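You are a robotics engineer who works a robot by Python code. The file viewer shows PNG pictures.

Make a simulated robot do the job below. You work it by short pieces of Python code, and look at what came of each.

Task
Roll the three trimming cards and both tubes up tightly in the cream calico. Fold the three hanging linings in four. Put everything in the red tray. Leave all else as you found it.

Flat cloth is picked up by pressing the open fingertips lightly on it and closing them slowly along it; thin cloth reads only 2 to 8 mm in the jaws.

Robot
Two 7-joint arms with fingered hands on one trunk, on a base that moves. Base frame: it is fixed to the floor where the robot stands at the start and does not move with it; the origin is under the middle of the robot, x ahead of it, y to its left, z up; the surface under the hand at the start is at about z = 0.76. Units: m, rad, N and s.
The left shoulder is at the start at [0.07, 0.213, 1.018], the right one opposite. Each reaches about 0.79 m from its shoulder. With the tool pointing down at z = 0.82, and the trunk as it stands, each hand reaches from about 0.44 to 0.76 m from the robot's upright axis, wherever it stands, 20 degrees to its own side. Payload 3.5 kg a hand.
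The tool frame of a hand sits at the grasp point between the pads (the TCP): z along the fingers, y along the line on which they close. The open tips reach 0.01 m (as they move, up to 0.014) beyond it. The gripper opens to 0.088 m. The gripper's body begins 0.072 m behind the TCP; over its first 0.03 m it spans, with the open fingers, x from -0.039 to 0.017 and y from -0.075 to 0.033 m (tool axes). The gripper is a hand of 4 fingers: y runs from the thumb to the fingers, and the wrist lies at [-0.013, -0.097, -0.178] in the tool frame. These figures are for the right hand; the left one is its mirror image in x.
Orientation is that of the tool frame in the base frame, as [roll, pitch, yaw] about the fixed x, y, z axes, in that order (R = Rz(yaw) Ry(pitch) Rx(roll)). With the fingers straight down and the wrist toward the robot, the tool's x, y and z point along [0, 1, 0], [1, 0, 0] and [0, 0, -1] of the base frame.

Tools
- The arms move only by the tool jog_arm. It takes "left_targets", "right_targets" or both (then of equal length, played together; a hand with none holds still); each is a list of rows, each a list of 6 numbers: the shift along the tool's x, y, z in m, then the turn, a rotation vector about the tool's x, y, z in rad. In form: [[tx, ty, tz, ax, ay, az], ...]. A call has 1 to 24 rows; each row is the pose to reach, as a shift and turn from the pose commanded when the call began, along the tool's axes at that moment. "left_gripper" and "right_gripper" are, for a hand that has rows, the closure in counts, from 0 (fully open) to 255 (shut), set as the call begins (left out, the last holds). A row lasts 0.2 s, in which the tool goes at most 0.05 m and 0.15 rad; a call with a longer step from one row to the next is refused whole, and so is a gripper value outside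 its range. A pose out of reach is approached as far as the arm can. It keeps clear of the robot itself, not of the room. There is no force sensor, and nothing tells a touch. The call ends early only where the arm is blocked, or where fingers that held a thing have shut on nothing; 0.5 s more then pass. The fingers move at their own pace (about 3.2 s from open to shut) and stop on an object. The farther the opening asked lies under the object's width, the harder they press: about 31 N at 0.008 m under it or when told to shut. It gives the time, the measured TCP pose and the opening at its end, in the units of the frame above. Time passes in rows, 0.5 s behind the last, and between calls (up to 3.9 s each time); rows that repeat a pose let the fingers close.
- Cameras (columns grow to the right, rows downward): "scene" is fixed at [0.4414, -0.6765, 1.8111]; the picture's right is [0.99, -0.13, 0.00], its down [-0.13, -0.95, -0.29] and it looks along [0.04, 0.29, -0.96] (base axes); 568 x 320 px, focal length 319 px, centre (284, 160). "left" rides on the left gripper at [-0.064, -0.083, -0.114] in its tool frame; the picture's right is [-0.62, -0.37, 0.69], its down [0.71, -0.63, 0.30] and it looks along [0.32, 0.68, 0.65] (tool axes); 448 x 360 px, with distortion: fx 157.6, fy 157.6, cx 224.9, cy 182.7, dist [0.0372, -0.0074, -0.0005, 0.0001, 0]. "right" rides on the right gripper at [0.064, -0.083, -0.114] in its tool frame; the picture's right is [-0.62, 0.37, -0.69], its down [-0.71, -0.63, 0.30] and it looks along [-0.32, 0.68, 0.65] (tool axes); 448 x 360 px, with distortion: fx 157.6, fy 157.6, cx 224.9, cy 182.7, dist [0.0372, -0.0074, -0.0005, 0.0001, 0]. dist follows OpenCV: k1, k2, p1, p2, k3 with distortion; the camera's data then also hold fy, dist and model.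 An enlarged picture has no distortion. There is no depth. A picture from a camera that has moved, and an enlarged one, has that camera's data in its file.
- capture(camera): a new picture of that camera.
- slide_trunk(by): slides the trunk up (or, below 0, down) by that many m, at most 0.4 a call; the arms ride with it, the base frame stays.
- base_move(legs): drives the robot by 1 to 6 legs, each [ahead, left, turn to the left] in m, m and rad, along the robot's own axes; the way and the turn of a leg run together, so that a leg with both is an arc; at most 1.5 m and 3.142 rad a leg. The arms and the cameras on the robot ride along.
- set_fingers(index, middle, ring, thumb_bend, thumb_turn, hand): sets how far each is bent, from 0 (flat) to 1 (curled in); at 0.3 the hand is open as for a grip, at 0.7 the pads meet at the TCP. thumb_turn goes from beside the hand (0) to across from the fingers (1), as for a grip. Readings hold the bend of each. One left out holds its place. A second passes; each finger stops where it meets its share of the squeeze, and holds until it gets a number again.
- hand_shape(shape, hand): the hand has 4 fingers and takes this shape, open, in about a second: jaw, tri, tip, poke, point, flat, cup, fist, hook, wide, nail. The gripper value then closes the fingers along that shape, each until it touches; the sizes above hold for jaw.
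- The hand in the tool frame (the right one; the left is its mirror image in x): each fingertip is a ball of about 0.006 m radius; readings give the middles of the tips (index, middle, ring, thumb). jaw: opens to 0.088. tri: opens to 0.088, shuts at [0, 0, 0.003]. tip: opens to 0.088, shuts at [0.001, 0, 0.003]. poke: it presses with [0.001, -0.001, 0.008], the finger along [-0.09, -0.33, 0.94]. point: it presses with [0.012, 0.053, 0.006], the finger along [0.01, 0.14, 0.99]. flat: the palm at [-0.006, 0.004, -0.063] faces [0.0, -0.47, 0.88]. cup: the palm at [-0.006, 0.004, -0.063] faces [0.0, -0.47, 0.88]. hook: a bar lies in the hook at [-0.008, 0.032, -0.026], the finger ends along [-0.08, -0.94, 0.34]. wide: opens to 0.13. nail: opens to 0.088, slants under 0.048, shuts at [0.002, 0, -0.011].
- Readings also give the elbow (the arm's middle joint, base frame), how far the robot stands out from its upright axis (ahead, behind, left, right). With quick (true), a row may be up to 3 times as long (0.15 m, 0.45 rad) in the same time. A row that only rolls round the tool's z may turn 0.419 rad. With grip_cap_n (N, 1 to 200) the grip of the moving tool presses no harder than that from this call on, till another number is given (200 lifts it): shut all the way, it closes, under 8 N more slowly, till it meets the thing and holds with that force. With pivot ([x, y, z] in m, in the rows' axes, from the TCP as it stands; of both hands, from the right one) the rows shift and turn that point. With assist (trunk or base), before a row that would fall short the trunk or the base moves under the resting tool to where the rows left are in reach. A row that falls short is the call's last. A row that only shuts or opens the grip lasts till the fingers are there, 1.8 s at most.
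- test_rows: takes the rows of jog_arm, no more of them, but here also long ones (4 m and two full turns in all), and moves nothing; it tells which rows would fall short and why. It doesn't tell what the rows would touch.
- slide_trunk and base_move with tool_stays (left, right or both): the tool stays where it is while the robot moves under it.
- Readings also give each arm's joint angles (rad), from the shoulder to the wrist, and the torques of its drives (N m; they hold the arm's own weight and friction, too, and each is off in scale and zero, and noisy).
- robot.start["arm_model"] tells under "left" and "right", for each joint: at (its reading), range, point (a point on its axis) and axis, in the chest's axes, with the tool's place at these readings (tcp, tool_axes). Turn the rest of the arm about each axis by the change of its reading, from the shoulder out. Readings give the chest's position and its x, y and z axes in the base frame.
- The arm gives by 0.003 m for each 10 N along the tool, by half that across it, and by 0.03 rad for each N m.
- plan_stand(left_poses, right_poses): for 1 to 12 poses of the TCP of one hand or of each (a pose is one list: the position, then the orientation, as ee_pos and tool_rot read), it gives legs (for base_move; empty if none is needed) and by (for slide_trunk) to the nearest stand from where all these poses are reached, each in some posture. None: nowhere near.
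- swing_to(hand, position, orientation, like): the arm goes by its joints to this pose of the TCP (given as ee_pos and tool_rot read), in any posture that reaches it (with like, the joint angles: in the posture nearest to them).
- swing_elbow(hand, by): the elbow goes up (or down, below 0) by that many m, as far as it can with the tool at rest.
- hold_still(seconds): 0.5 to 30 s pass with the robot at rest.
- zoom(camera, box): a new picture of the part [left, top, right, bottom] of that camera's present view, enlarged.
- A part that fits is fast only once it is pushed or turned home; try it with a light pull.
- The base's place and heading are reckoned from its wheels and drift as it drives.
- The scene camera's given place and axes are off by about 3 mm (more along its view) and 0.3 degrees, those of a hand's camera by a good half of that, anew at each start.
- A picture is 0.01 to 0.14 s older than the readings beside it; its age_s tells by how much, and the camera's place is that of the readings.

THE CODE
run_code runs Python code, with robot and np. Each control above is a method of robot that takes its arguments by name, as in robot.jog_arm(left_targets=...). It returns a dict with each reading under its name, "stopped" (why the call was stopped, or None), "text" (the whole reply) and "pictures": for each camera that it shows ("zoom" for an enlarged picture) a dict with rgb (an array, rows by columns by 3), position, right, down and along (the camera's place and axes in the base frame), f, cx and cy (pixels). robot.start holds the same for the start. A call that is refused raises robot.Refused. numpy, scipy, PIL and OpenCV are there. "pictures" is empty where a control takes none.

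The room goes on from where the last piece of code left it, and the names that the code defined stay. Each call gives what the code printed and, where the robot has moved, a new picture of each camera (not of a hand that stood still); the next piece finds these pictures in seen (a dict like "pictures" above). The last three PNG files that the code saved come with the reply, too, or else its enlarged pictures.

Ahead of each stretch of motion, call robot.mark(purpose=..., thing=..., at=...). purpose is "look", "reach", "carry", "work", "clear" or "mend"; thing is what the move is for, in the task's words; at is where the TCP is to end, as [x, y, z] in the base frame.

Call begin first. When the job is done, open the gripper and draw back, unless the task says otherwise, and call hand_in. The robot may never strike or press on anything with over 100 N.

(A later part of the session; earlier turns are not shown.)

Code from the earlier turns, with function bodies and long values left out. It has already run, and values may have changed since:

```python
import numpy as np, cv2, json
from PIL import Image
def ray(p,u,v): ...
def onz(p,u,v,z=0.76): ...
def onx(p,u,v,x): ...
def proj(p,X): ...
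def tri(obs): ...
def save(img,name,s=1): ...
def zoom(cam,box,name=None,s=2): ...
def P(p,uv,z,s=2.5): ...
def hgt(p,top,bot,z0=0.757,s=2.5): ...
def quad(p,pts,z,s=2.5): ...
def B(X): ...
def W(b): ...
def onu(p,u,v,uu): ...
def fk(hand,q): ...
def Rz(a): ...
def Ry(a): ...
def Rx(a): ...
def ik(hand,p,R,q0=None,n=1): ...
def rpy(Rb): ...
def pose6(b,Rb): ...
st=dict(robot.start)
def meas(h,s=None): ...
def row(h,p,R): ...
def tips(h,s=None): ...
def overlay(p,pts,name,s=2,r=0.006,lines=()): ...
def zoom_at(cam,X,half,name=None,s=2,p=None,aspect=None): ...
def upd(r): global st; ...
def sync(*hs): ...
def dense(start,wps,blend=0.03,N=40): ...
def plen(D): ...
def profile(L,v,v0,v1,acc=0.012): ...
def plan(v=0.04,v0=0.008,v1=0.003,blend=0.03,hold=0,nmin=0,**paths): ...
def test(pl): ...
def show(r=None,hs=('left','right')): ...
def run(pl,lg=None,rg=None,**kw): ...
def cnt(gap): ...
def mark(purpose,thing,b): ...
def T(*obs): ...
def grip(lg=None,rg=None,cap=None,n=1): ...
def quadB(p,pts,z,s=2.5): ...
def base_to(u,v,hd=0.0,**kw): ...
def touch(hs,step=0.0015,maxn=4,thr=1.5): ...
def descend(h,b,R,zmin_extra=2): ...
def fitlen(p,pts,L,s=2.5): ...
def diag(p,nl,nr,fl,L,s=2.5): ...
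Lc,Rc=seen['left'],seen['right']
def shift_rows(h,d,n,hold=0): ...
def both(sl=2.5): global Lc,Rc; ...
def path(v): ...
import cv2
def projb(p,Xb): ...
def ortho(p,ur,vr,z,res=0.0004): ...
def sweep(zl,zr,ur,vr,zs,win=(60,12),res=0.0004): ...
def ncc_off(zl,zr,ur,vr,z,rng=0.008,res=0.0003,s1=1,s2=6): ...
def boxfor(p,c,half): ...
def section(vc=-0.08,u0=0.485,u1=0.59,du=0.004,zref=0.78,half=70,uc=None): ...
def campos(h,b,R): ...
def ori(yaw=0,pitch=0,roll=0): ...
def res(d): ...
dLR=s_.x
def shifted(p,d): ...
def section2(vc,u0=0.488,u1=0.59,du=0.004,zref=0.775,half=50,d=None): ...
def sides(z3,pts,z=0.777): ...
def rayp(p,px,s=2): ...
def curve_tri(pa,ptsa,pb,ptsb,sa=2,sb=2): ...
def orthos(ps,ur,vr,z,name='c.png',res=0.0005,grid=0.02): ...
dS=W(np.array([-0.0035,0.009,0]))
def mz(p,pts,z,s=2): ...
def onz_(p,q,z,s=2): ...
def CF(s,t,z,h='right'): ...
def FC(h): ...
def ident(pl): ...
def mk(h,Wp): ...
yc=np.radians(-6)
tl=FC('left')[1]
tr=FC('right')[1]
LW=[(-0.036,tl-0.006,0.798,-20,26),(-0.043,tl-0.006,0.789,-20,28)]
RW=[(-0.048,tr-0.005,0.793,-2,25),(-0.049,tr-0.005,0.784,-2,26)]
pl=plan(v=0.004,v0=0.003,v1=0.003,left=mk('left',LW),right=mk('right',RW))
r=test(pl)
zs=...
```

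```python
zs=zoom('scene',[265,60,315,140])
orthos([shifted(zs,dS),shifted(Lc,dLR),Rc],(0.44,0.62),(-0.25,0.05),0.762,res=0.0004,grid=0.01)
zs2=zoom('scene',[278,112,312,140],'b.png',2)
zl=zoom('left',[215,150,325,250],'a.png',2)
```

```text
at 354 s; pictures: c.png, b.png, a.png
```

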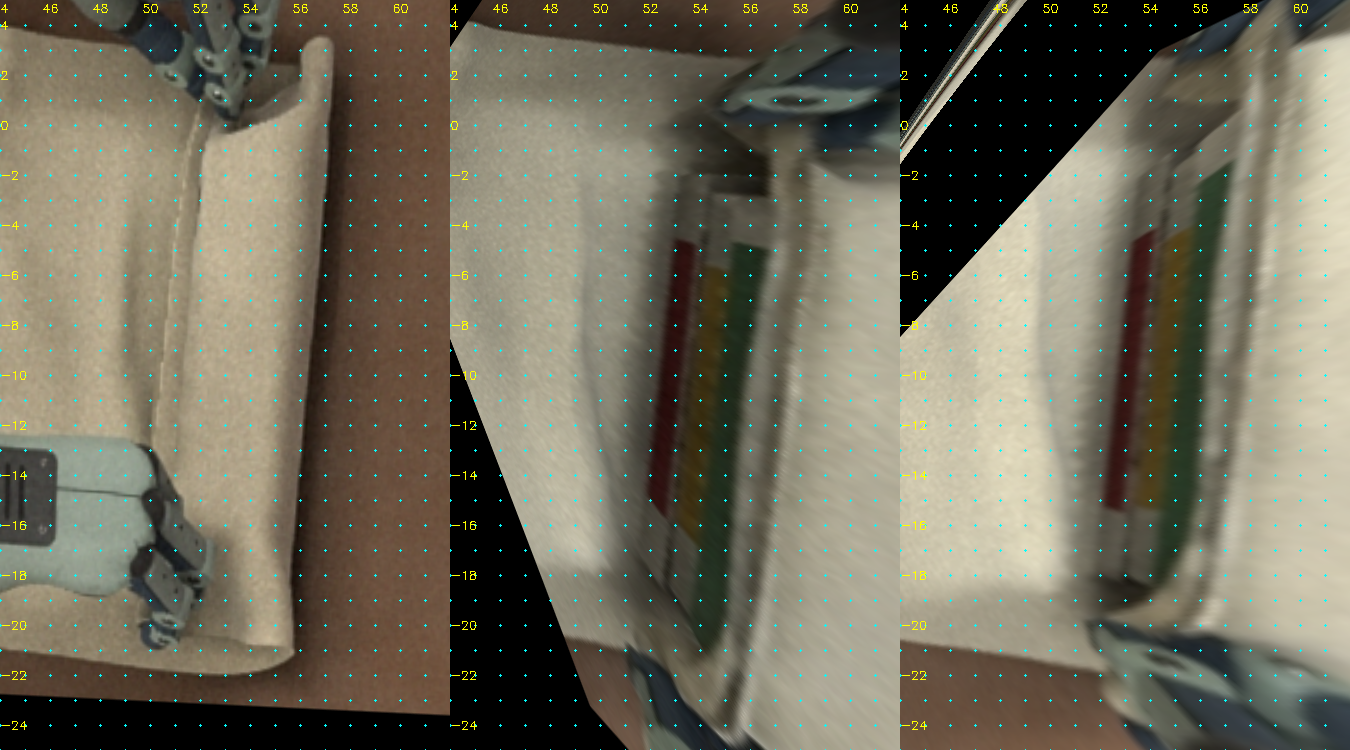

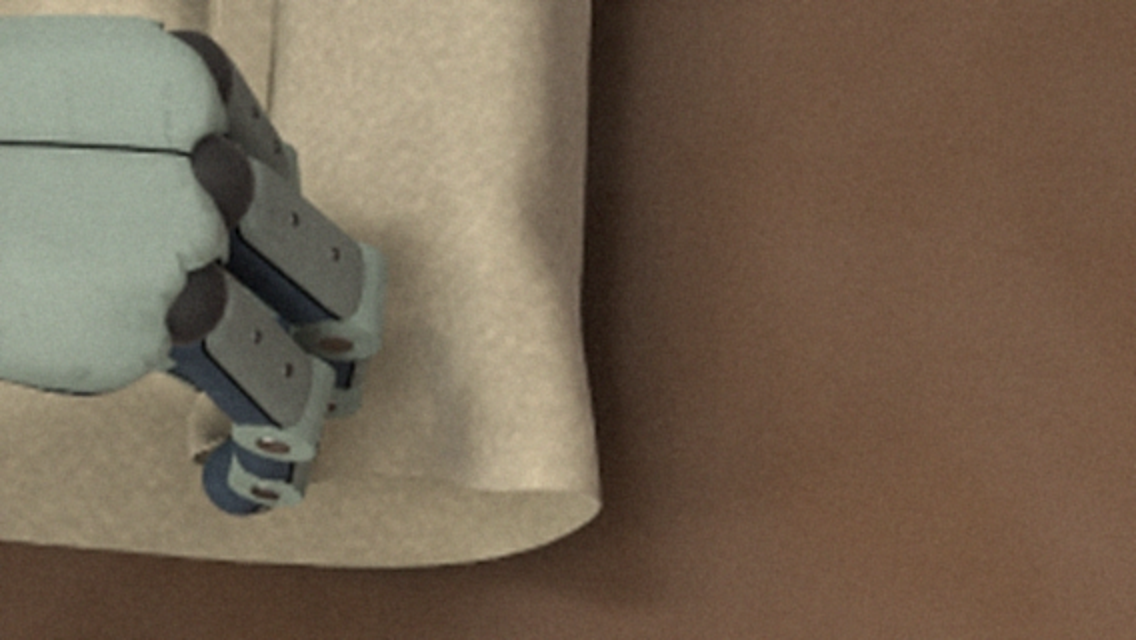

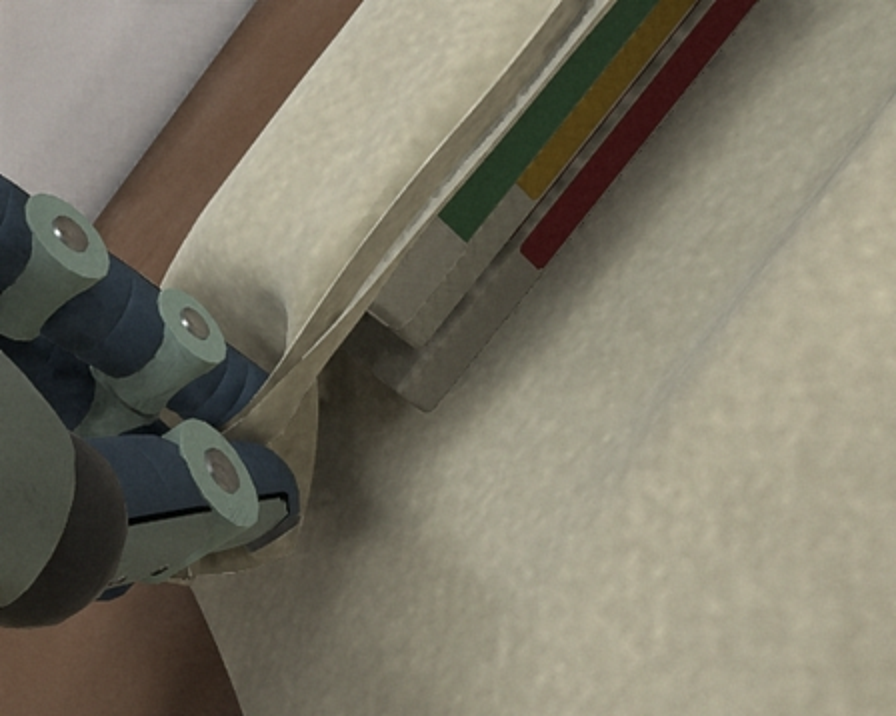

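```python
LW=[(-0.039,tl-0.006,0.778,-20,26)]
RW=[(-0.045,tr-0.005,0.774,-2,24)]
pl=plan(v=0.004,v0=0.003,v1=0.003,left=mk('left',LW),right=mk('right',RW))
r=test(pl);print(r['text'][:100],len(pl['left']))
mark('work','cream calico',CF(-0.045,tr-0.005,0.774))
run(pl)
mark('clear','cream calico',CF(-0.055,tr-0.008,0.82))
grip(lg=cnt(0.016),rg=cnt(0.014))
LW=[(-0.042,tl-0.003,0.80,-20,24),(-0.052,tl-0.002,0.825,-18,18)]
RW=[(-0.048,tr-0.008,0.796,-2,22),(-0.058,tr-0.008,0.82,-2,18)]
pl=plan(v=0.012,v0=0.004,v1=0.008,left=mk('left',LW),right=mk('right',RW))
run(pl)
both();zs=zoom('scene',[232,55,332,145],'c.png',2)
```

```text
3 rows: every row is in reach
every row is in reach
left fingertips at the last pose, as now bent (base frame): [[0.531, -0.046, 0 3
left B [0.5306 0.007  0.7743] err mm [ 0.4 -0.2  0.4] rot [-0.  -0.4  0.2] gap 0.0 q [ 1.53  0.47  0.43  1.74 -0.68  0.82 -1.35]
right B [ 0.5055 -0.1912  0.7741] err mm [ 0.2 -0.6  0.1] rot [ 0.1 -0.2  0.2] gap 0.0 q [1.55 0.06 0.7  1.76 0.97 1.23 0.29]
t 354.9 chest [-0.0112, -0.1129, 1.1661] stopped None
left B [0.5308 0.007  0.7746] err mm [ 0.6 -0.1  0.7] rot [-0.  -0.4  0.2] gap 0.0156 q [ 1.53  0.47  0.43  1.74 -0.68  0.82 -1.36]
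right B [ 0.5055 -0.1913  0.7738] err mm [ 0.3 -0.7 -0.2] rot [ 0.1 -0.3  0.2] gap 0.0148 q [1.54 0.06 0.7  1.76 0.97 1.23 0.29]
t 356.0 chest [-0.0112, -0.113, 1.1661] stopped None
  tips [[-0.0052, 0.0135, 0.004], [0.01, 0.0143, 0.0041], [0.0223, 0.0142, -0.0005], [0.0002, -0.0135, 0.0022]] [0.63, 0.62, 0.63, 0.63, 1.0]
  tips [[0.0047, 0.0143, 0.0041], [-0.0096, 0.0135, 0.0022], [-0.0235, 0.0134, -0.0002], [0.0003, -0.0141, 0.0016]] [0.62, 0.63, 0.64, 0.63, 1.0]
left B [0.5177 0.0121 0.8215] err mm [-0.  -0.4  0.6] rot [-0.1 -0.2  0.4] gap 0.0156 q [ 1.75  0.57  0.55  1.96 -0.18  0.82 -1.09]
right B [ 0.4921 -0.1926  0.8203] err mm [ 0.2 -0.3  0.3] rot [0.2 0.1 0.2] gap 0.0146 q [1.68 0.15 0.83 1.93 1.12 1.08 0.34]
t 357.6 chest [-0.0112, -0.1128, 1.1666] stopped None
at 358 s; pictures: scene, right, left, a.png, b.png, c.png
```

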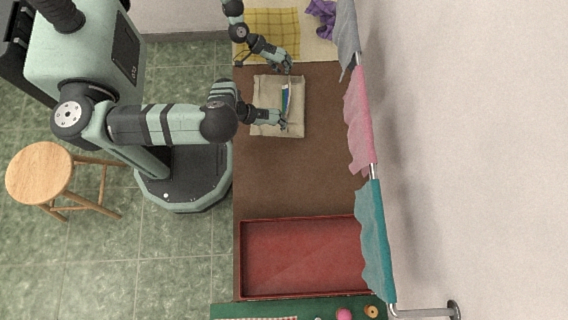

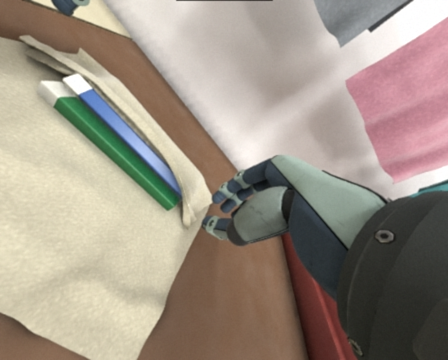

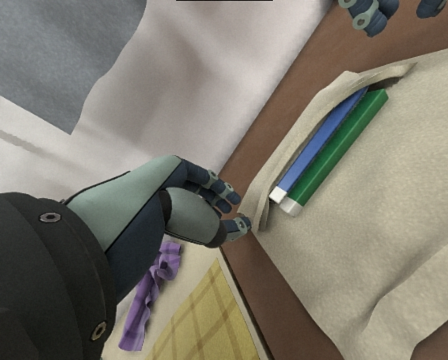

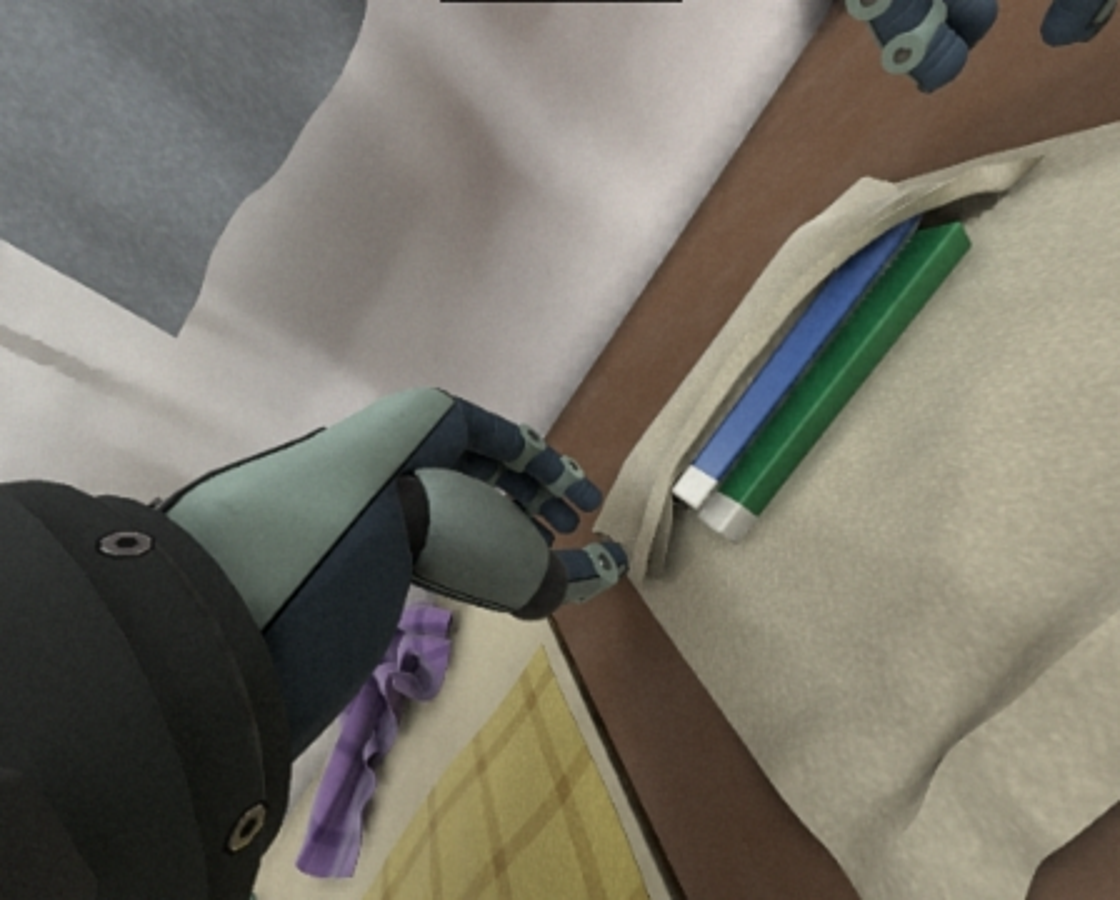

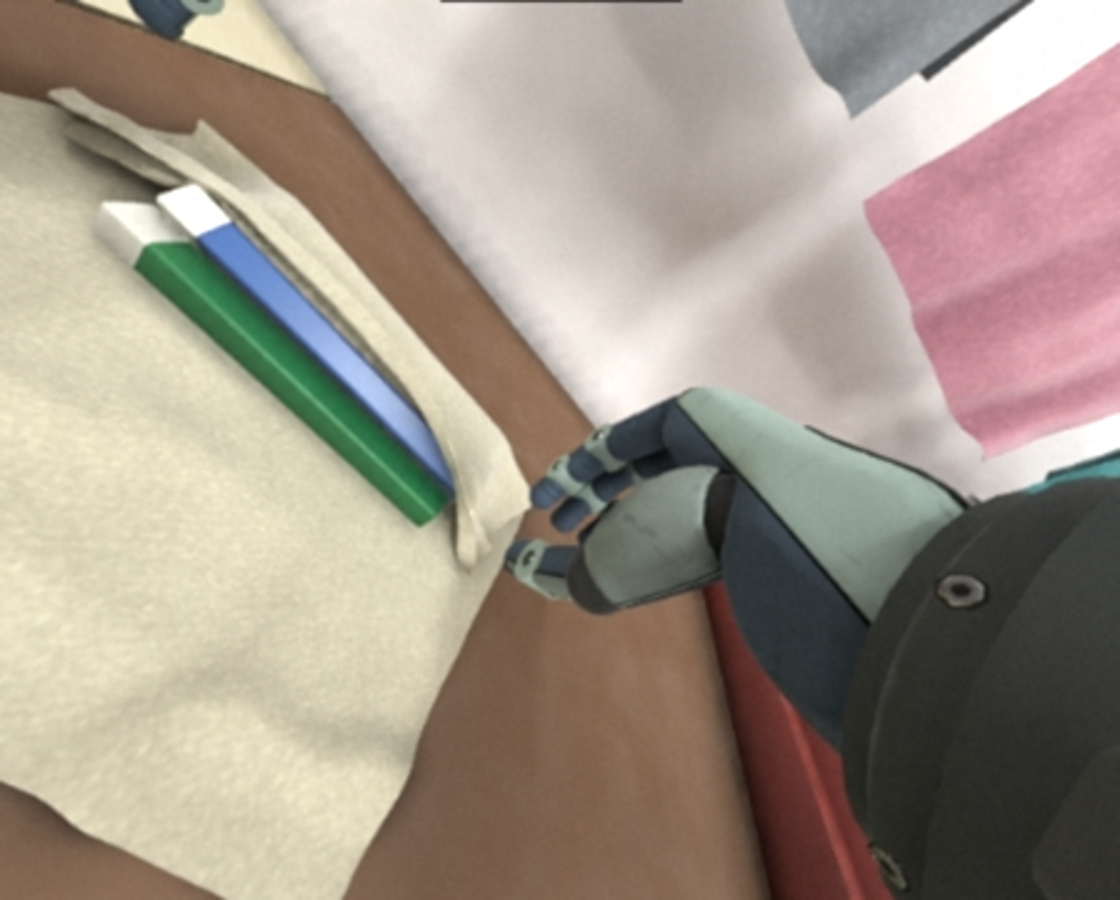

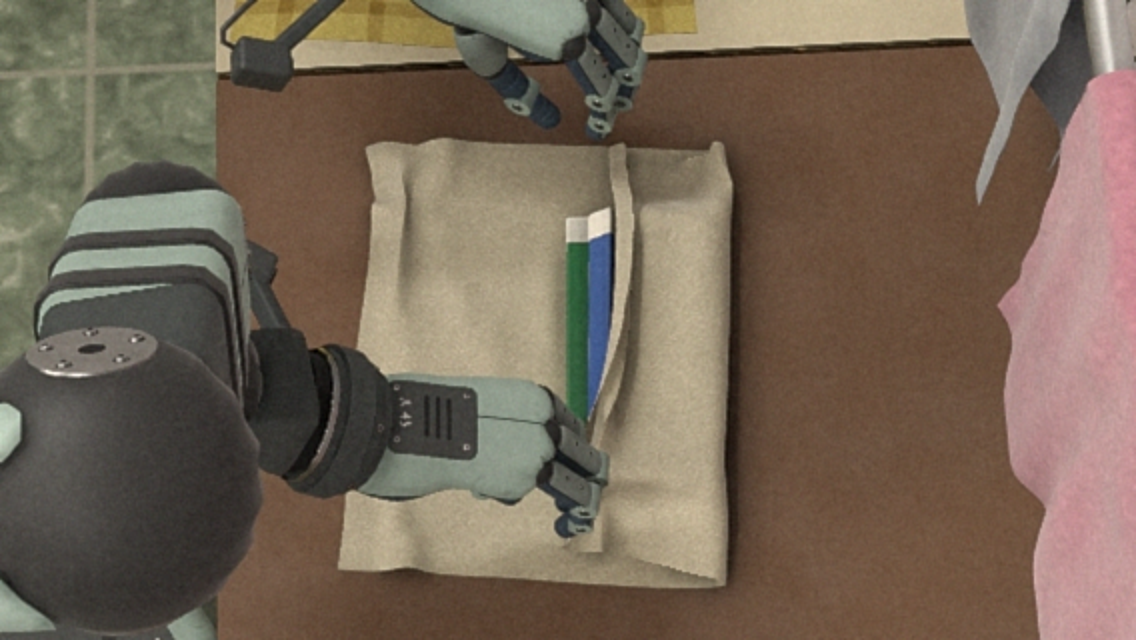

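```python
zs=zoom('scene',[240,60,315,142])
orthos([shifted(zs,dS)],(0.36,0.64),(-0.25,0.05),0.765,res=0.0004,grid=0.01)
zl=zoom('left',[235,130,335,230],'a.png',2)
zr=zoom('right',[130,140,230,235],'b.png',2)
```

```text
at 358 s; pictures: c.png, a.png, b.png
```

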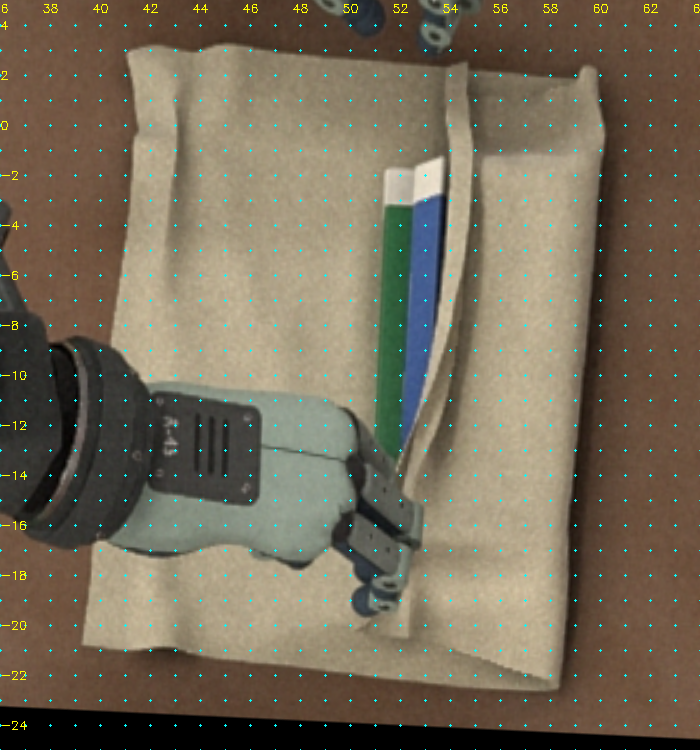

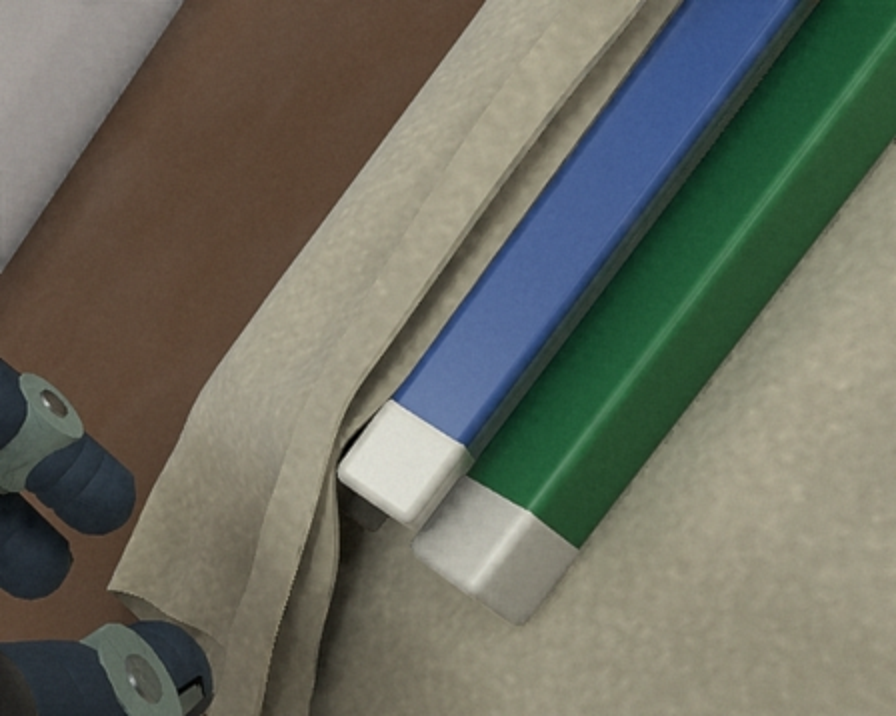

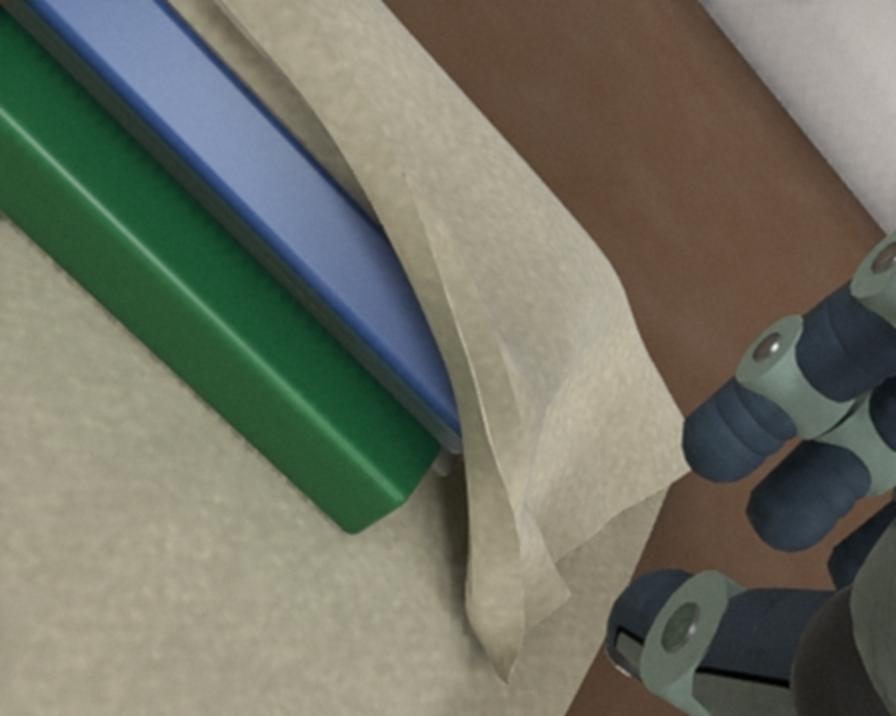

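```python
zlA=zoom('left',[235,70,375,190]); zrA=zoom('right',[80,60,220,200])
zsA=zoom('scene',[272,70,312,130])
save(zlA['rgb'],'a.png',2);save(zrA['rgb'],'b.png',2)
def hp(p,z,ur,vr,res=0.0004):
    im=ortho(p,ur,vr,z,res).mean(2).astype(np.float32)
    return cv2.GaussianBlur(im,(0,0),1.2)-cv2.GaussianBlur(im,(0,0),5)
ur=(0.47,0.61);vr=(-0.15,-0.02)
zsS=np.arange(0.752,0.80,0.001)
def sweep(p1,p2,win=(15,81)):
    sc=[]
    for z in zsS:
        a=hp(p1,z,ur,vr);b=hp(p2,z,ur,vr)
        f=lambda x:cv2.blur(x,win)
        sc.append(f(a*b)/np.sqrt(f(a*a)*f(b*b)+1e-6))
    return np.array(sc)
out=[]
for p1,p2 in [(shifted(zsA,dS),shifted(zlA,dLR)),(shifted(zsA,dS),zrA),(shifted(zlA,dLR),zrA)]:
    sc=sweep(p1,p2); prof=sc[:,60:260,:].mean(1)
    out.append(np.kron(np.clip(prof[::-1]*600,0,255),np.ones((5,2))))
Image.fromarray(np.vstack(out).astype(np.uint8)).save('c.png')
```

```text
at 358 s; pictures: a.png, b.png, c.png
```

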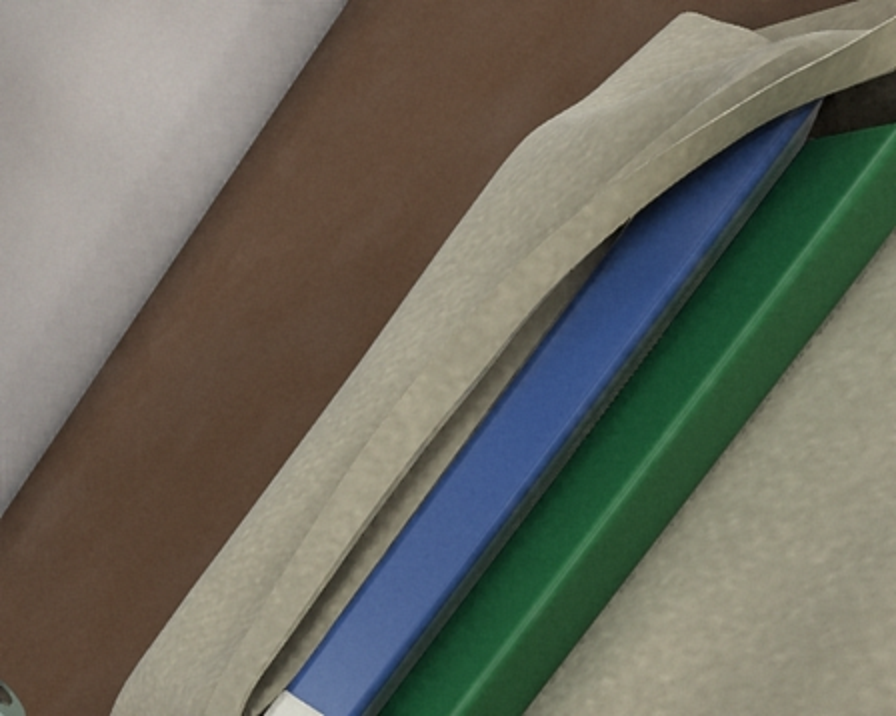

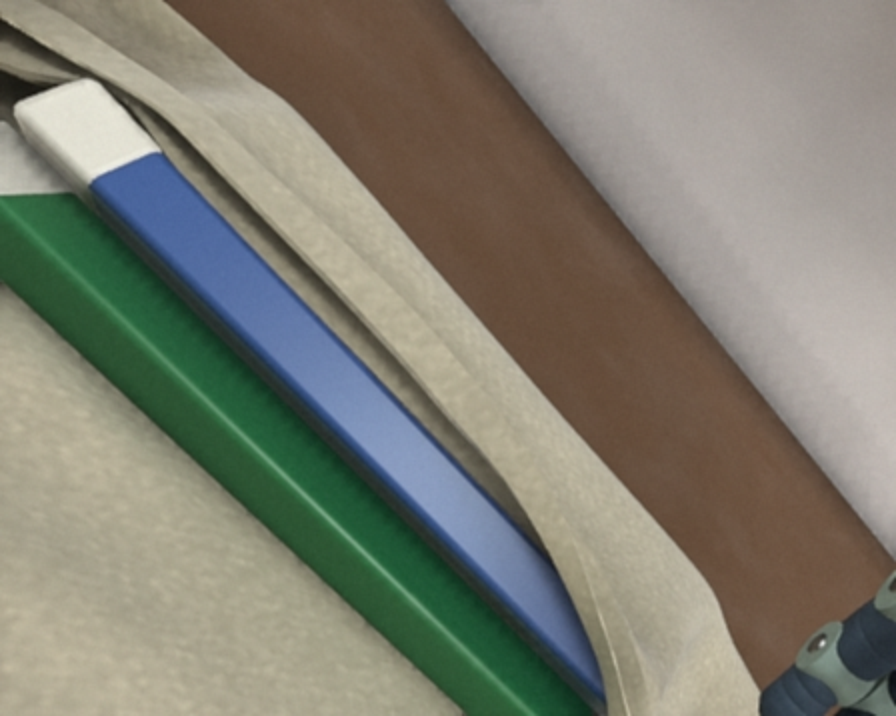

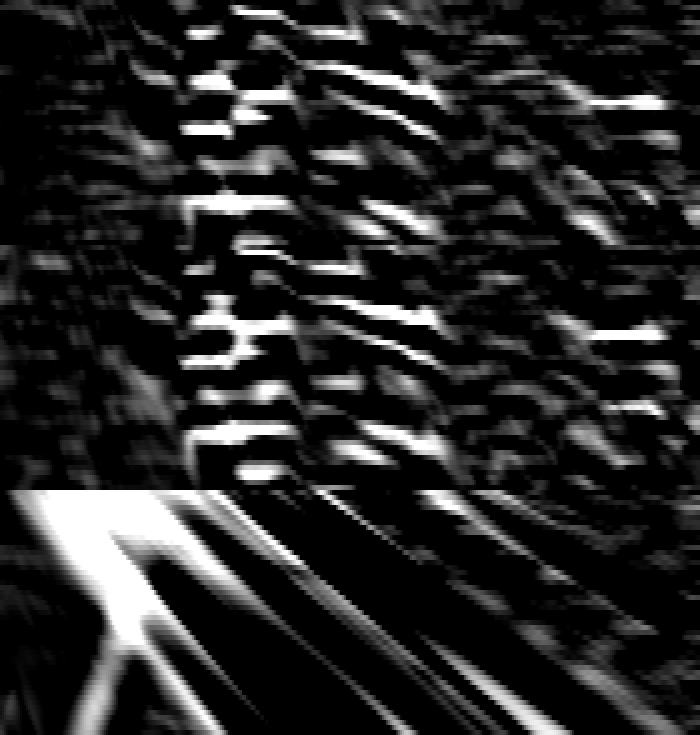

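```python
def zb(cam,pt,w,name,s=2,d=None):
    p0={'left':Lc,'right':Rc,'scene':seen_scene}[cam]
    a,b=projb(p0,np.array(pt)-(dLR if cam=='left' else dS if cam=='scene' else 0))
    H,Wd=p0['rgb'].shape[:2];h=w*H/Wd
    l=np.clip(a-w/2,0,Wd-w);t=np.clip(b-h/2,0,H-h)
    return zoom(cam,[int(l),int(t),int(l+w),int(t+h)],name,s)
seen_scene=robot.capture(camera='scene')['pictures']['scene']
zA=zb('left',(0.543,0.0,0.772),70,'a.png');zB=zb('right',(0.543,0.0,0.772),70,'b.png');zC=zb('scene',(0.543,0.0,0.772),36,'c.png')
```

```text
at 358 s; pictures: a.png, b.png, c.png
```

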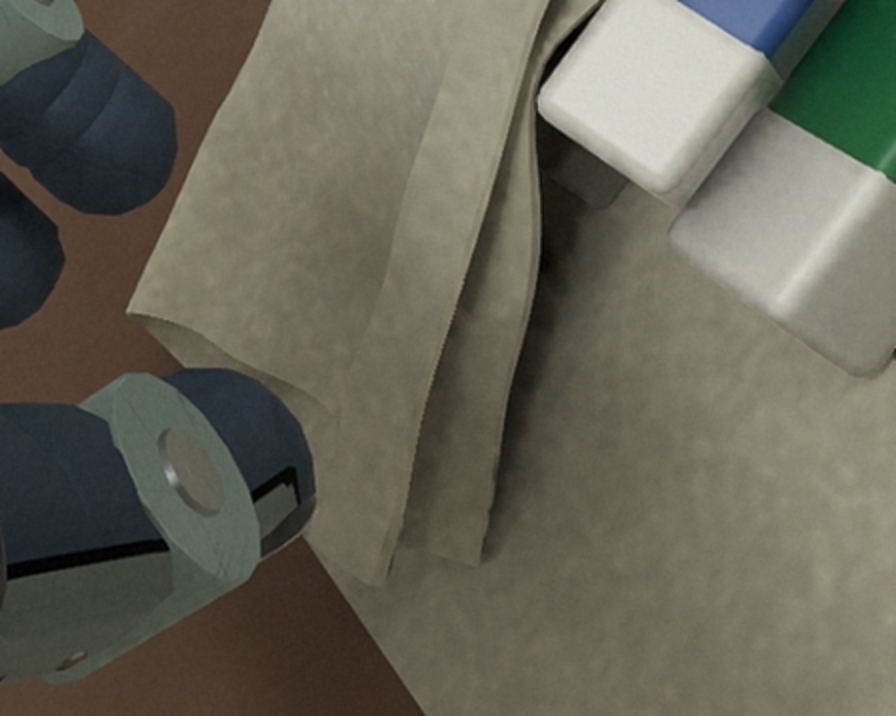

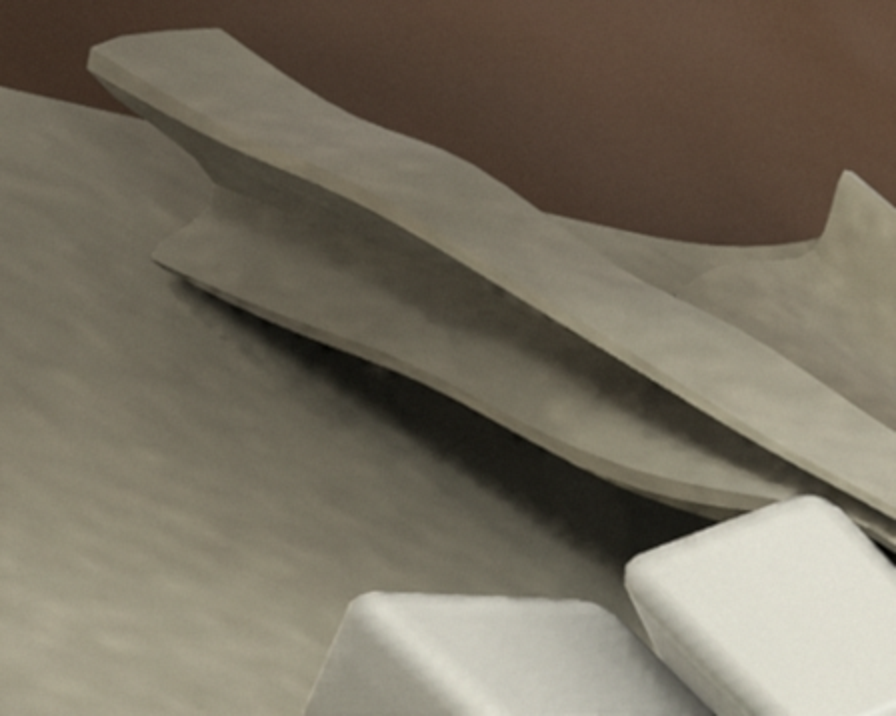

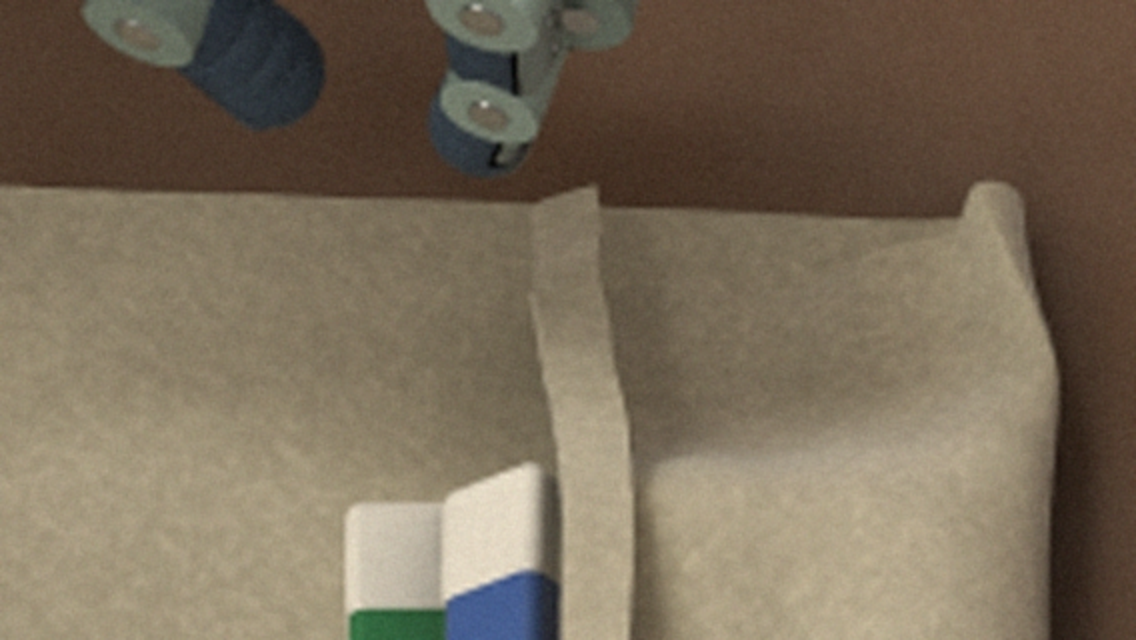

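```python
sA,sC=shifted(zA,dLR),shifted(zC,dS)
print('free corner',T((sA,385,583,2),(zB,90,68,2),(sC,533,205,2)))
print('lower fold',T((sA,482,563,2),(zB,153,260,2)))
print('blue top',T((sA,540,100,2),(zB,808,495,2),(sC,535,463,2)))
print('green top',T((sA,782,308,2),(zB,365,597,2),(sC,350,510,2)))
print('far corner',T((sA,130,313,2),(zB,846,172,2),(sC,1005,185,2)))
zA2=zb('left',(0.52,-0.19,0.772),70,'a.png');zB2=zb('right',(0.52,-0.19,0.772),70,'b.png');zC2=zb('scene',(0.53,-0.19,0.772),36,'c.png')
```

```text
free corner (array([0.5388, 0.02  , 0.7706]), array([0.0013, 0.0016, 0.0009]))
lower fold (array([0.5384, 0.0141, 0.7627]), array([0.0014, 0.0014]))
blue top (array([ 0.5365, -0.0259,  0.7889]), array([0.0008, 0.0014, 0.0012]))
green top (array([ 0.5147, -0.0223,  0.7746]), array([0.0012, 0.0019, 0.0016]))
far corner (array([0.5963, 0.0199, 0.7729]), array([0.0015, 0.0019, 0.0019]))
at 358 s; pictures: a.png, b.png, c.png
```

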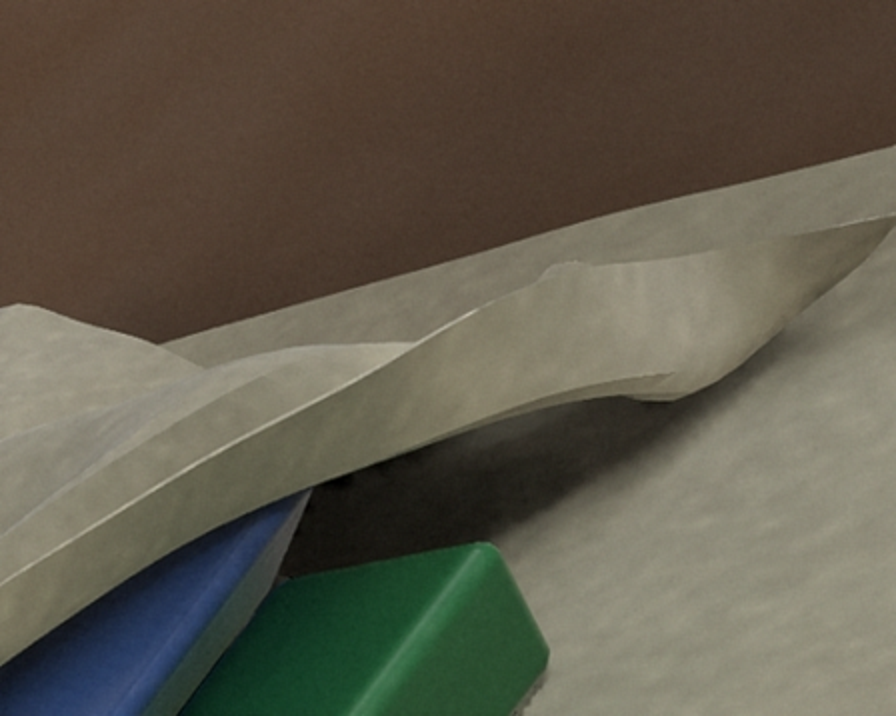

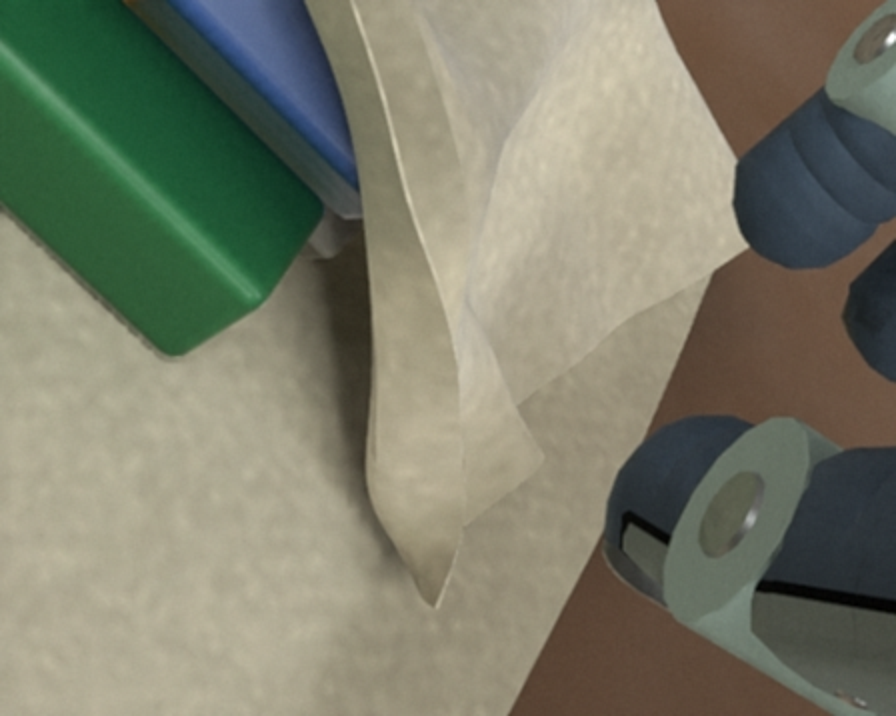

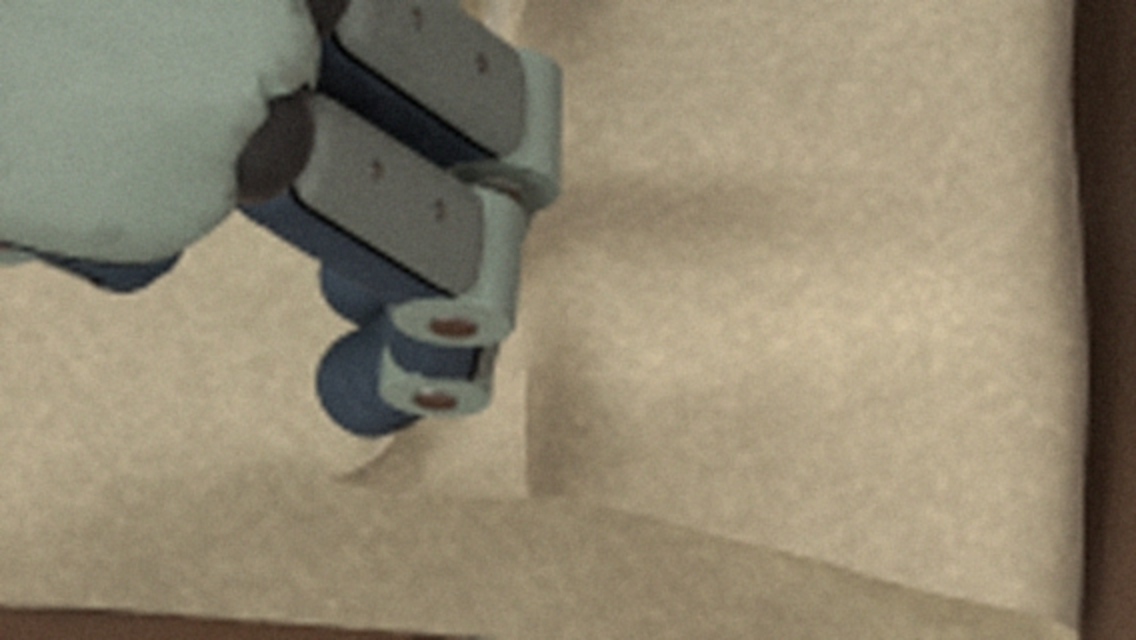

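```python
sA,sC=shifted(zA2,dLR),shifted(zC2,dS)
print('tip',T((zB2,436,607,2),(sC,335,483,2)))
print('back',T((zB2,543,458,2),(sC,528,495,2),(sA,565,263,2)))
print('green end',T((sA,487,545,2),(zB2,255,303,2)))
curve_tri(zB2,[(357,5),(400,180),(440,290),(460,400)],sA,[(0,580),(130,505),(300,410),(420,342),(480,308),(560,275),(700,255),(890,218)])
curve_tri(zB2,[(362,200),(372,330),(368,470)],sA,[(0,668),(180,550),(310,490),(450,435),(560,402),(660,402),(730,372),(800,312)])
```

```text
tip (array([ 0.5023, -0.2021,  0.7646]), array([0.0003, 0.0003]))
back (array([ 0.5235, -0.2056,  0.7663]), array([0.0007, 0.0002, 0.0008]))
green end (array([ 0.5085, -0.1693,  0.772 ]), array([0.0004, 0.0004]))
(357, 5) [ 0.523 -0.157  0.792] 0.0 [ 58. 547.]
(400, 180) [ 0.516 -0.17   0.787] 0.0 [290. 415.]
(440, 290) [ 0.515 -0.18   0.782] 0.0 [417. 344.]
(460, 400) [ 0.511 -0.189  0.777] 0.1 [568. 274.]
(362, 200) [ 0.521 -0.171  0.779] 0.0 [278. 505.]
(372, 330) [ 0.514 -0.18   0.774] 0.0 [465. 430.]
(368, 470) [ 0.512 -0.191  0.763] 0.0 [645. 402.]
at 358 s; pictures: none, as the robot has not moved
```

```python
mark('mend','cream calico',(0.516,-0.193,0.771))
Rl=ori(-14,2,0);Rr=ori(-2,2,0)
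pl=plan(v=0.015,v0=0.008,v1=0.003,left=[((0.543,0.009,0.80),Rl,0.008),((0.543,0.009,0.7695),Rl)],right=[((0.516,-0.193,0.80),Rr,0.008),((0.516,-0.193,0.7712),Rr)])
r=test(pl);print(r['text'][:60],len(pl['left']))
run(pl,lg=cnt(0.028),rg=cnt(0.028),grip_cap_n=7)
zl=zoom('left',[200,170,290,250],'a.png',2)
zr=zoom('right',[165,170,255,250],'b.png',2)
```

```text
9 rows: every row is in reach
every row is in reach
left fingertips at the last pose, as n 9
left B [0.5431 0.0086 0.77  ] err mm [ 0.1 -0.4  0.5] rot [ 0.1 -0.2  0. ] gap 0.0272 q [ 1.68  0.41  0.71  1.65  0.32  0.52 -0.71]
right B [ 0.5158 -0.1937  0.7708] err mm [-0.2 -0.7 -0.4] rot [-0.  -0.2 -0. ] gap 0.0264 q [ 1.68  0.18  0.76  1.69  0.73  0.66 -0.07]
t 359.8 chest [-0.0109, -0.1135, 1.1648] stopped None
at 360 s; pictures: scene, right, left, a.png, b.png
```

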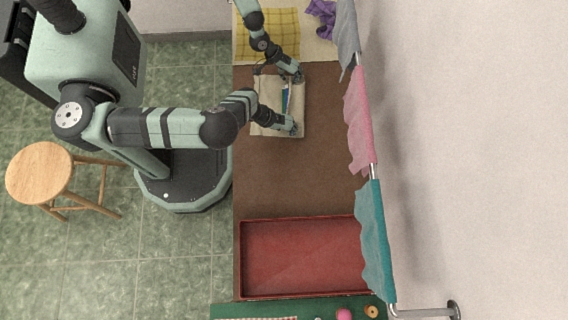

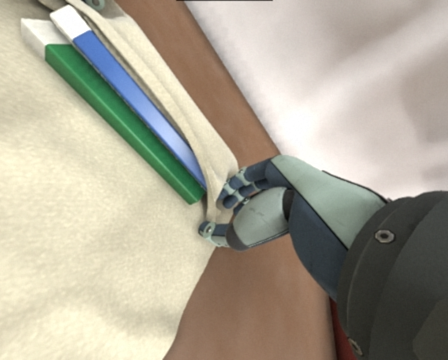

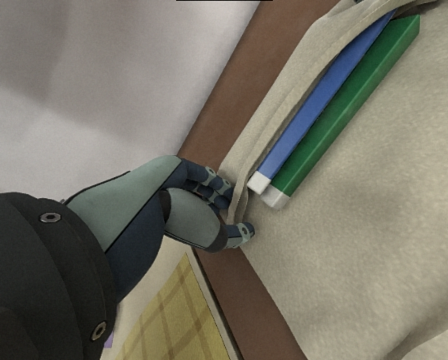

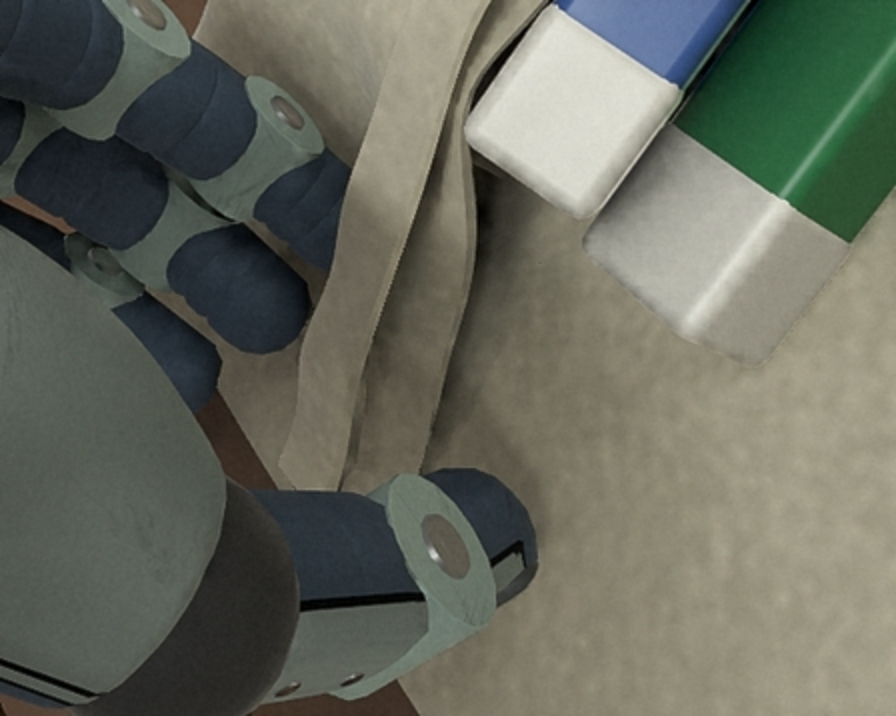

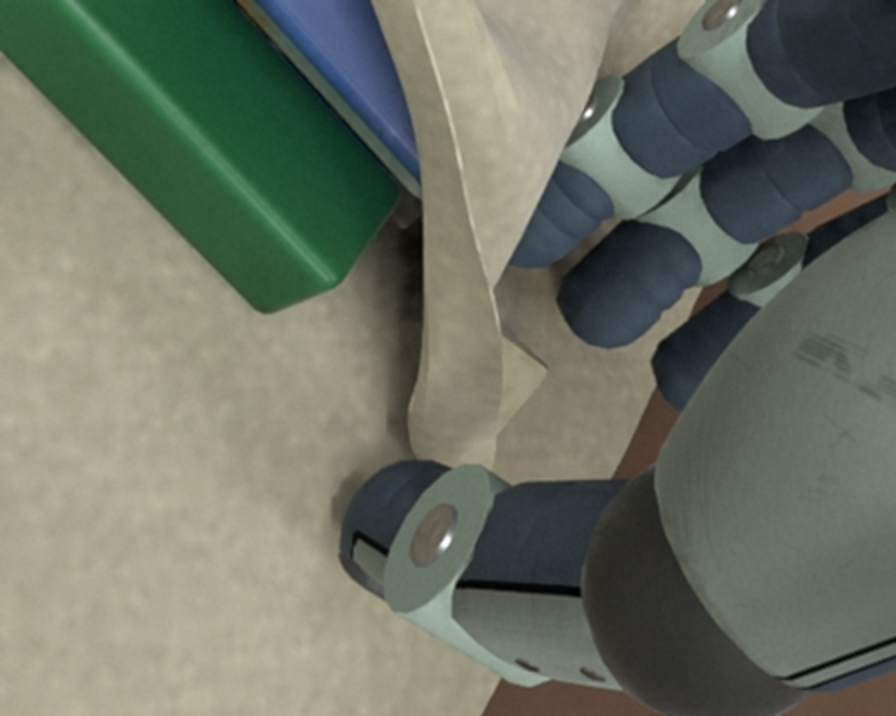

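```python
run({'right':shift_rows('right',(0,0,-0.0012),1,hold=7),'left':shift_rows('left',(0,0,-0.0005),1,hold=7)},lg=255,rg=255,grip_cap_n=7)
print(st['left_fingertips'],st['right_fingertips'])
mark('mend','cream calico',(0.57,-0.196,0.842))
pl=plan(v=0.015,v0=0.005,v1=0.004,left=[((0.550,0.008,0.80),Rl,0.012),((0.584,0.005,0.828),Rl)],right=[((0.524,-0.193,0.808),Rr,0.012),((0.568,-0.195,0.843),Rr)])
run(pl)
both();zs=zoom('scene',[232,55,332,145],'c.png',2)
```

```text
right B [ 0.5159 -0.1928  0.7705] err mm [-0.1  0.2  0.5] rot [-0.  -0.2 -0. ] gap 0.0 q [ 1.68  0.18  0.76  1.69  0.73  0.66 -0.07]
left B [0.5431 0.0083 0.7692] err mm [ 0.1 -0.7  0.2] rot [ 0.  -0.3  0. ] gap 0.0 q [ 1.68  0.41  0.71  1.65  0.32  0.52 -0.71]
t 361.8 chest [-0.0109, -0.1134, 1.1648] stopped None
[[-0.0051, 0.0021, 0.0034], [0.009, -0.0009, 0.0038], [0.0234, -0.0018, 0.0], [0.0004, -0.0065, 0.0031]] [[0.0051, 0.0016, 0.0028], [-0.0087, -0.0019, 0.0032], [-0.0225, -0.0019, -0.0001], [-0.0019, -0.006, 0.003]]
left B [0.5843 0.0043 0.8284] err mm [ 0.3 -0.7  0.4] rot [ 0.  -0.3  0.1] gap 0.0 q [ 1.8   0.39  0.75  1.58  0.43  0.35 -0.67]
right B [ 0.5682 -0.1956  0.8429] err mm [ 0.2 -0.6 -0.1] rot [ 0.1 -0.2  0.1] gap 0.0 q [ 1.83  0.21  0.83  1.61  0.78  0.46 -0.16]
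t 363.8 chest [-0.0106, -0.1135, 1.1649] stopped None
at 364 s; pictures: scene, right, left, a.png, b.png, c.png
```

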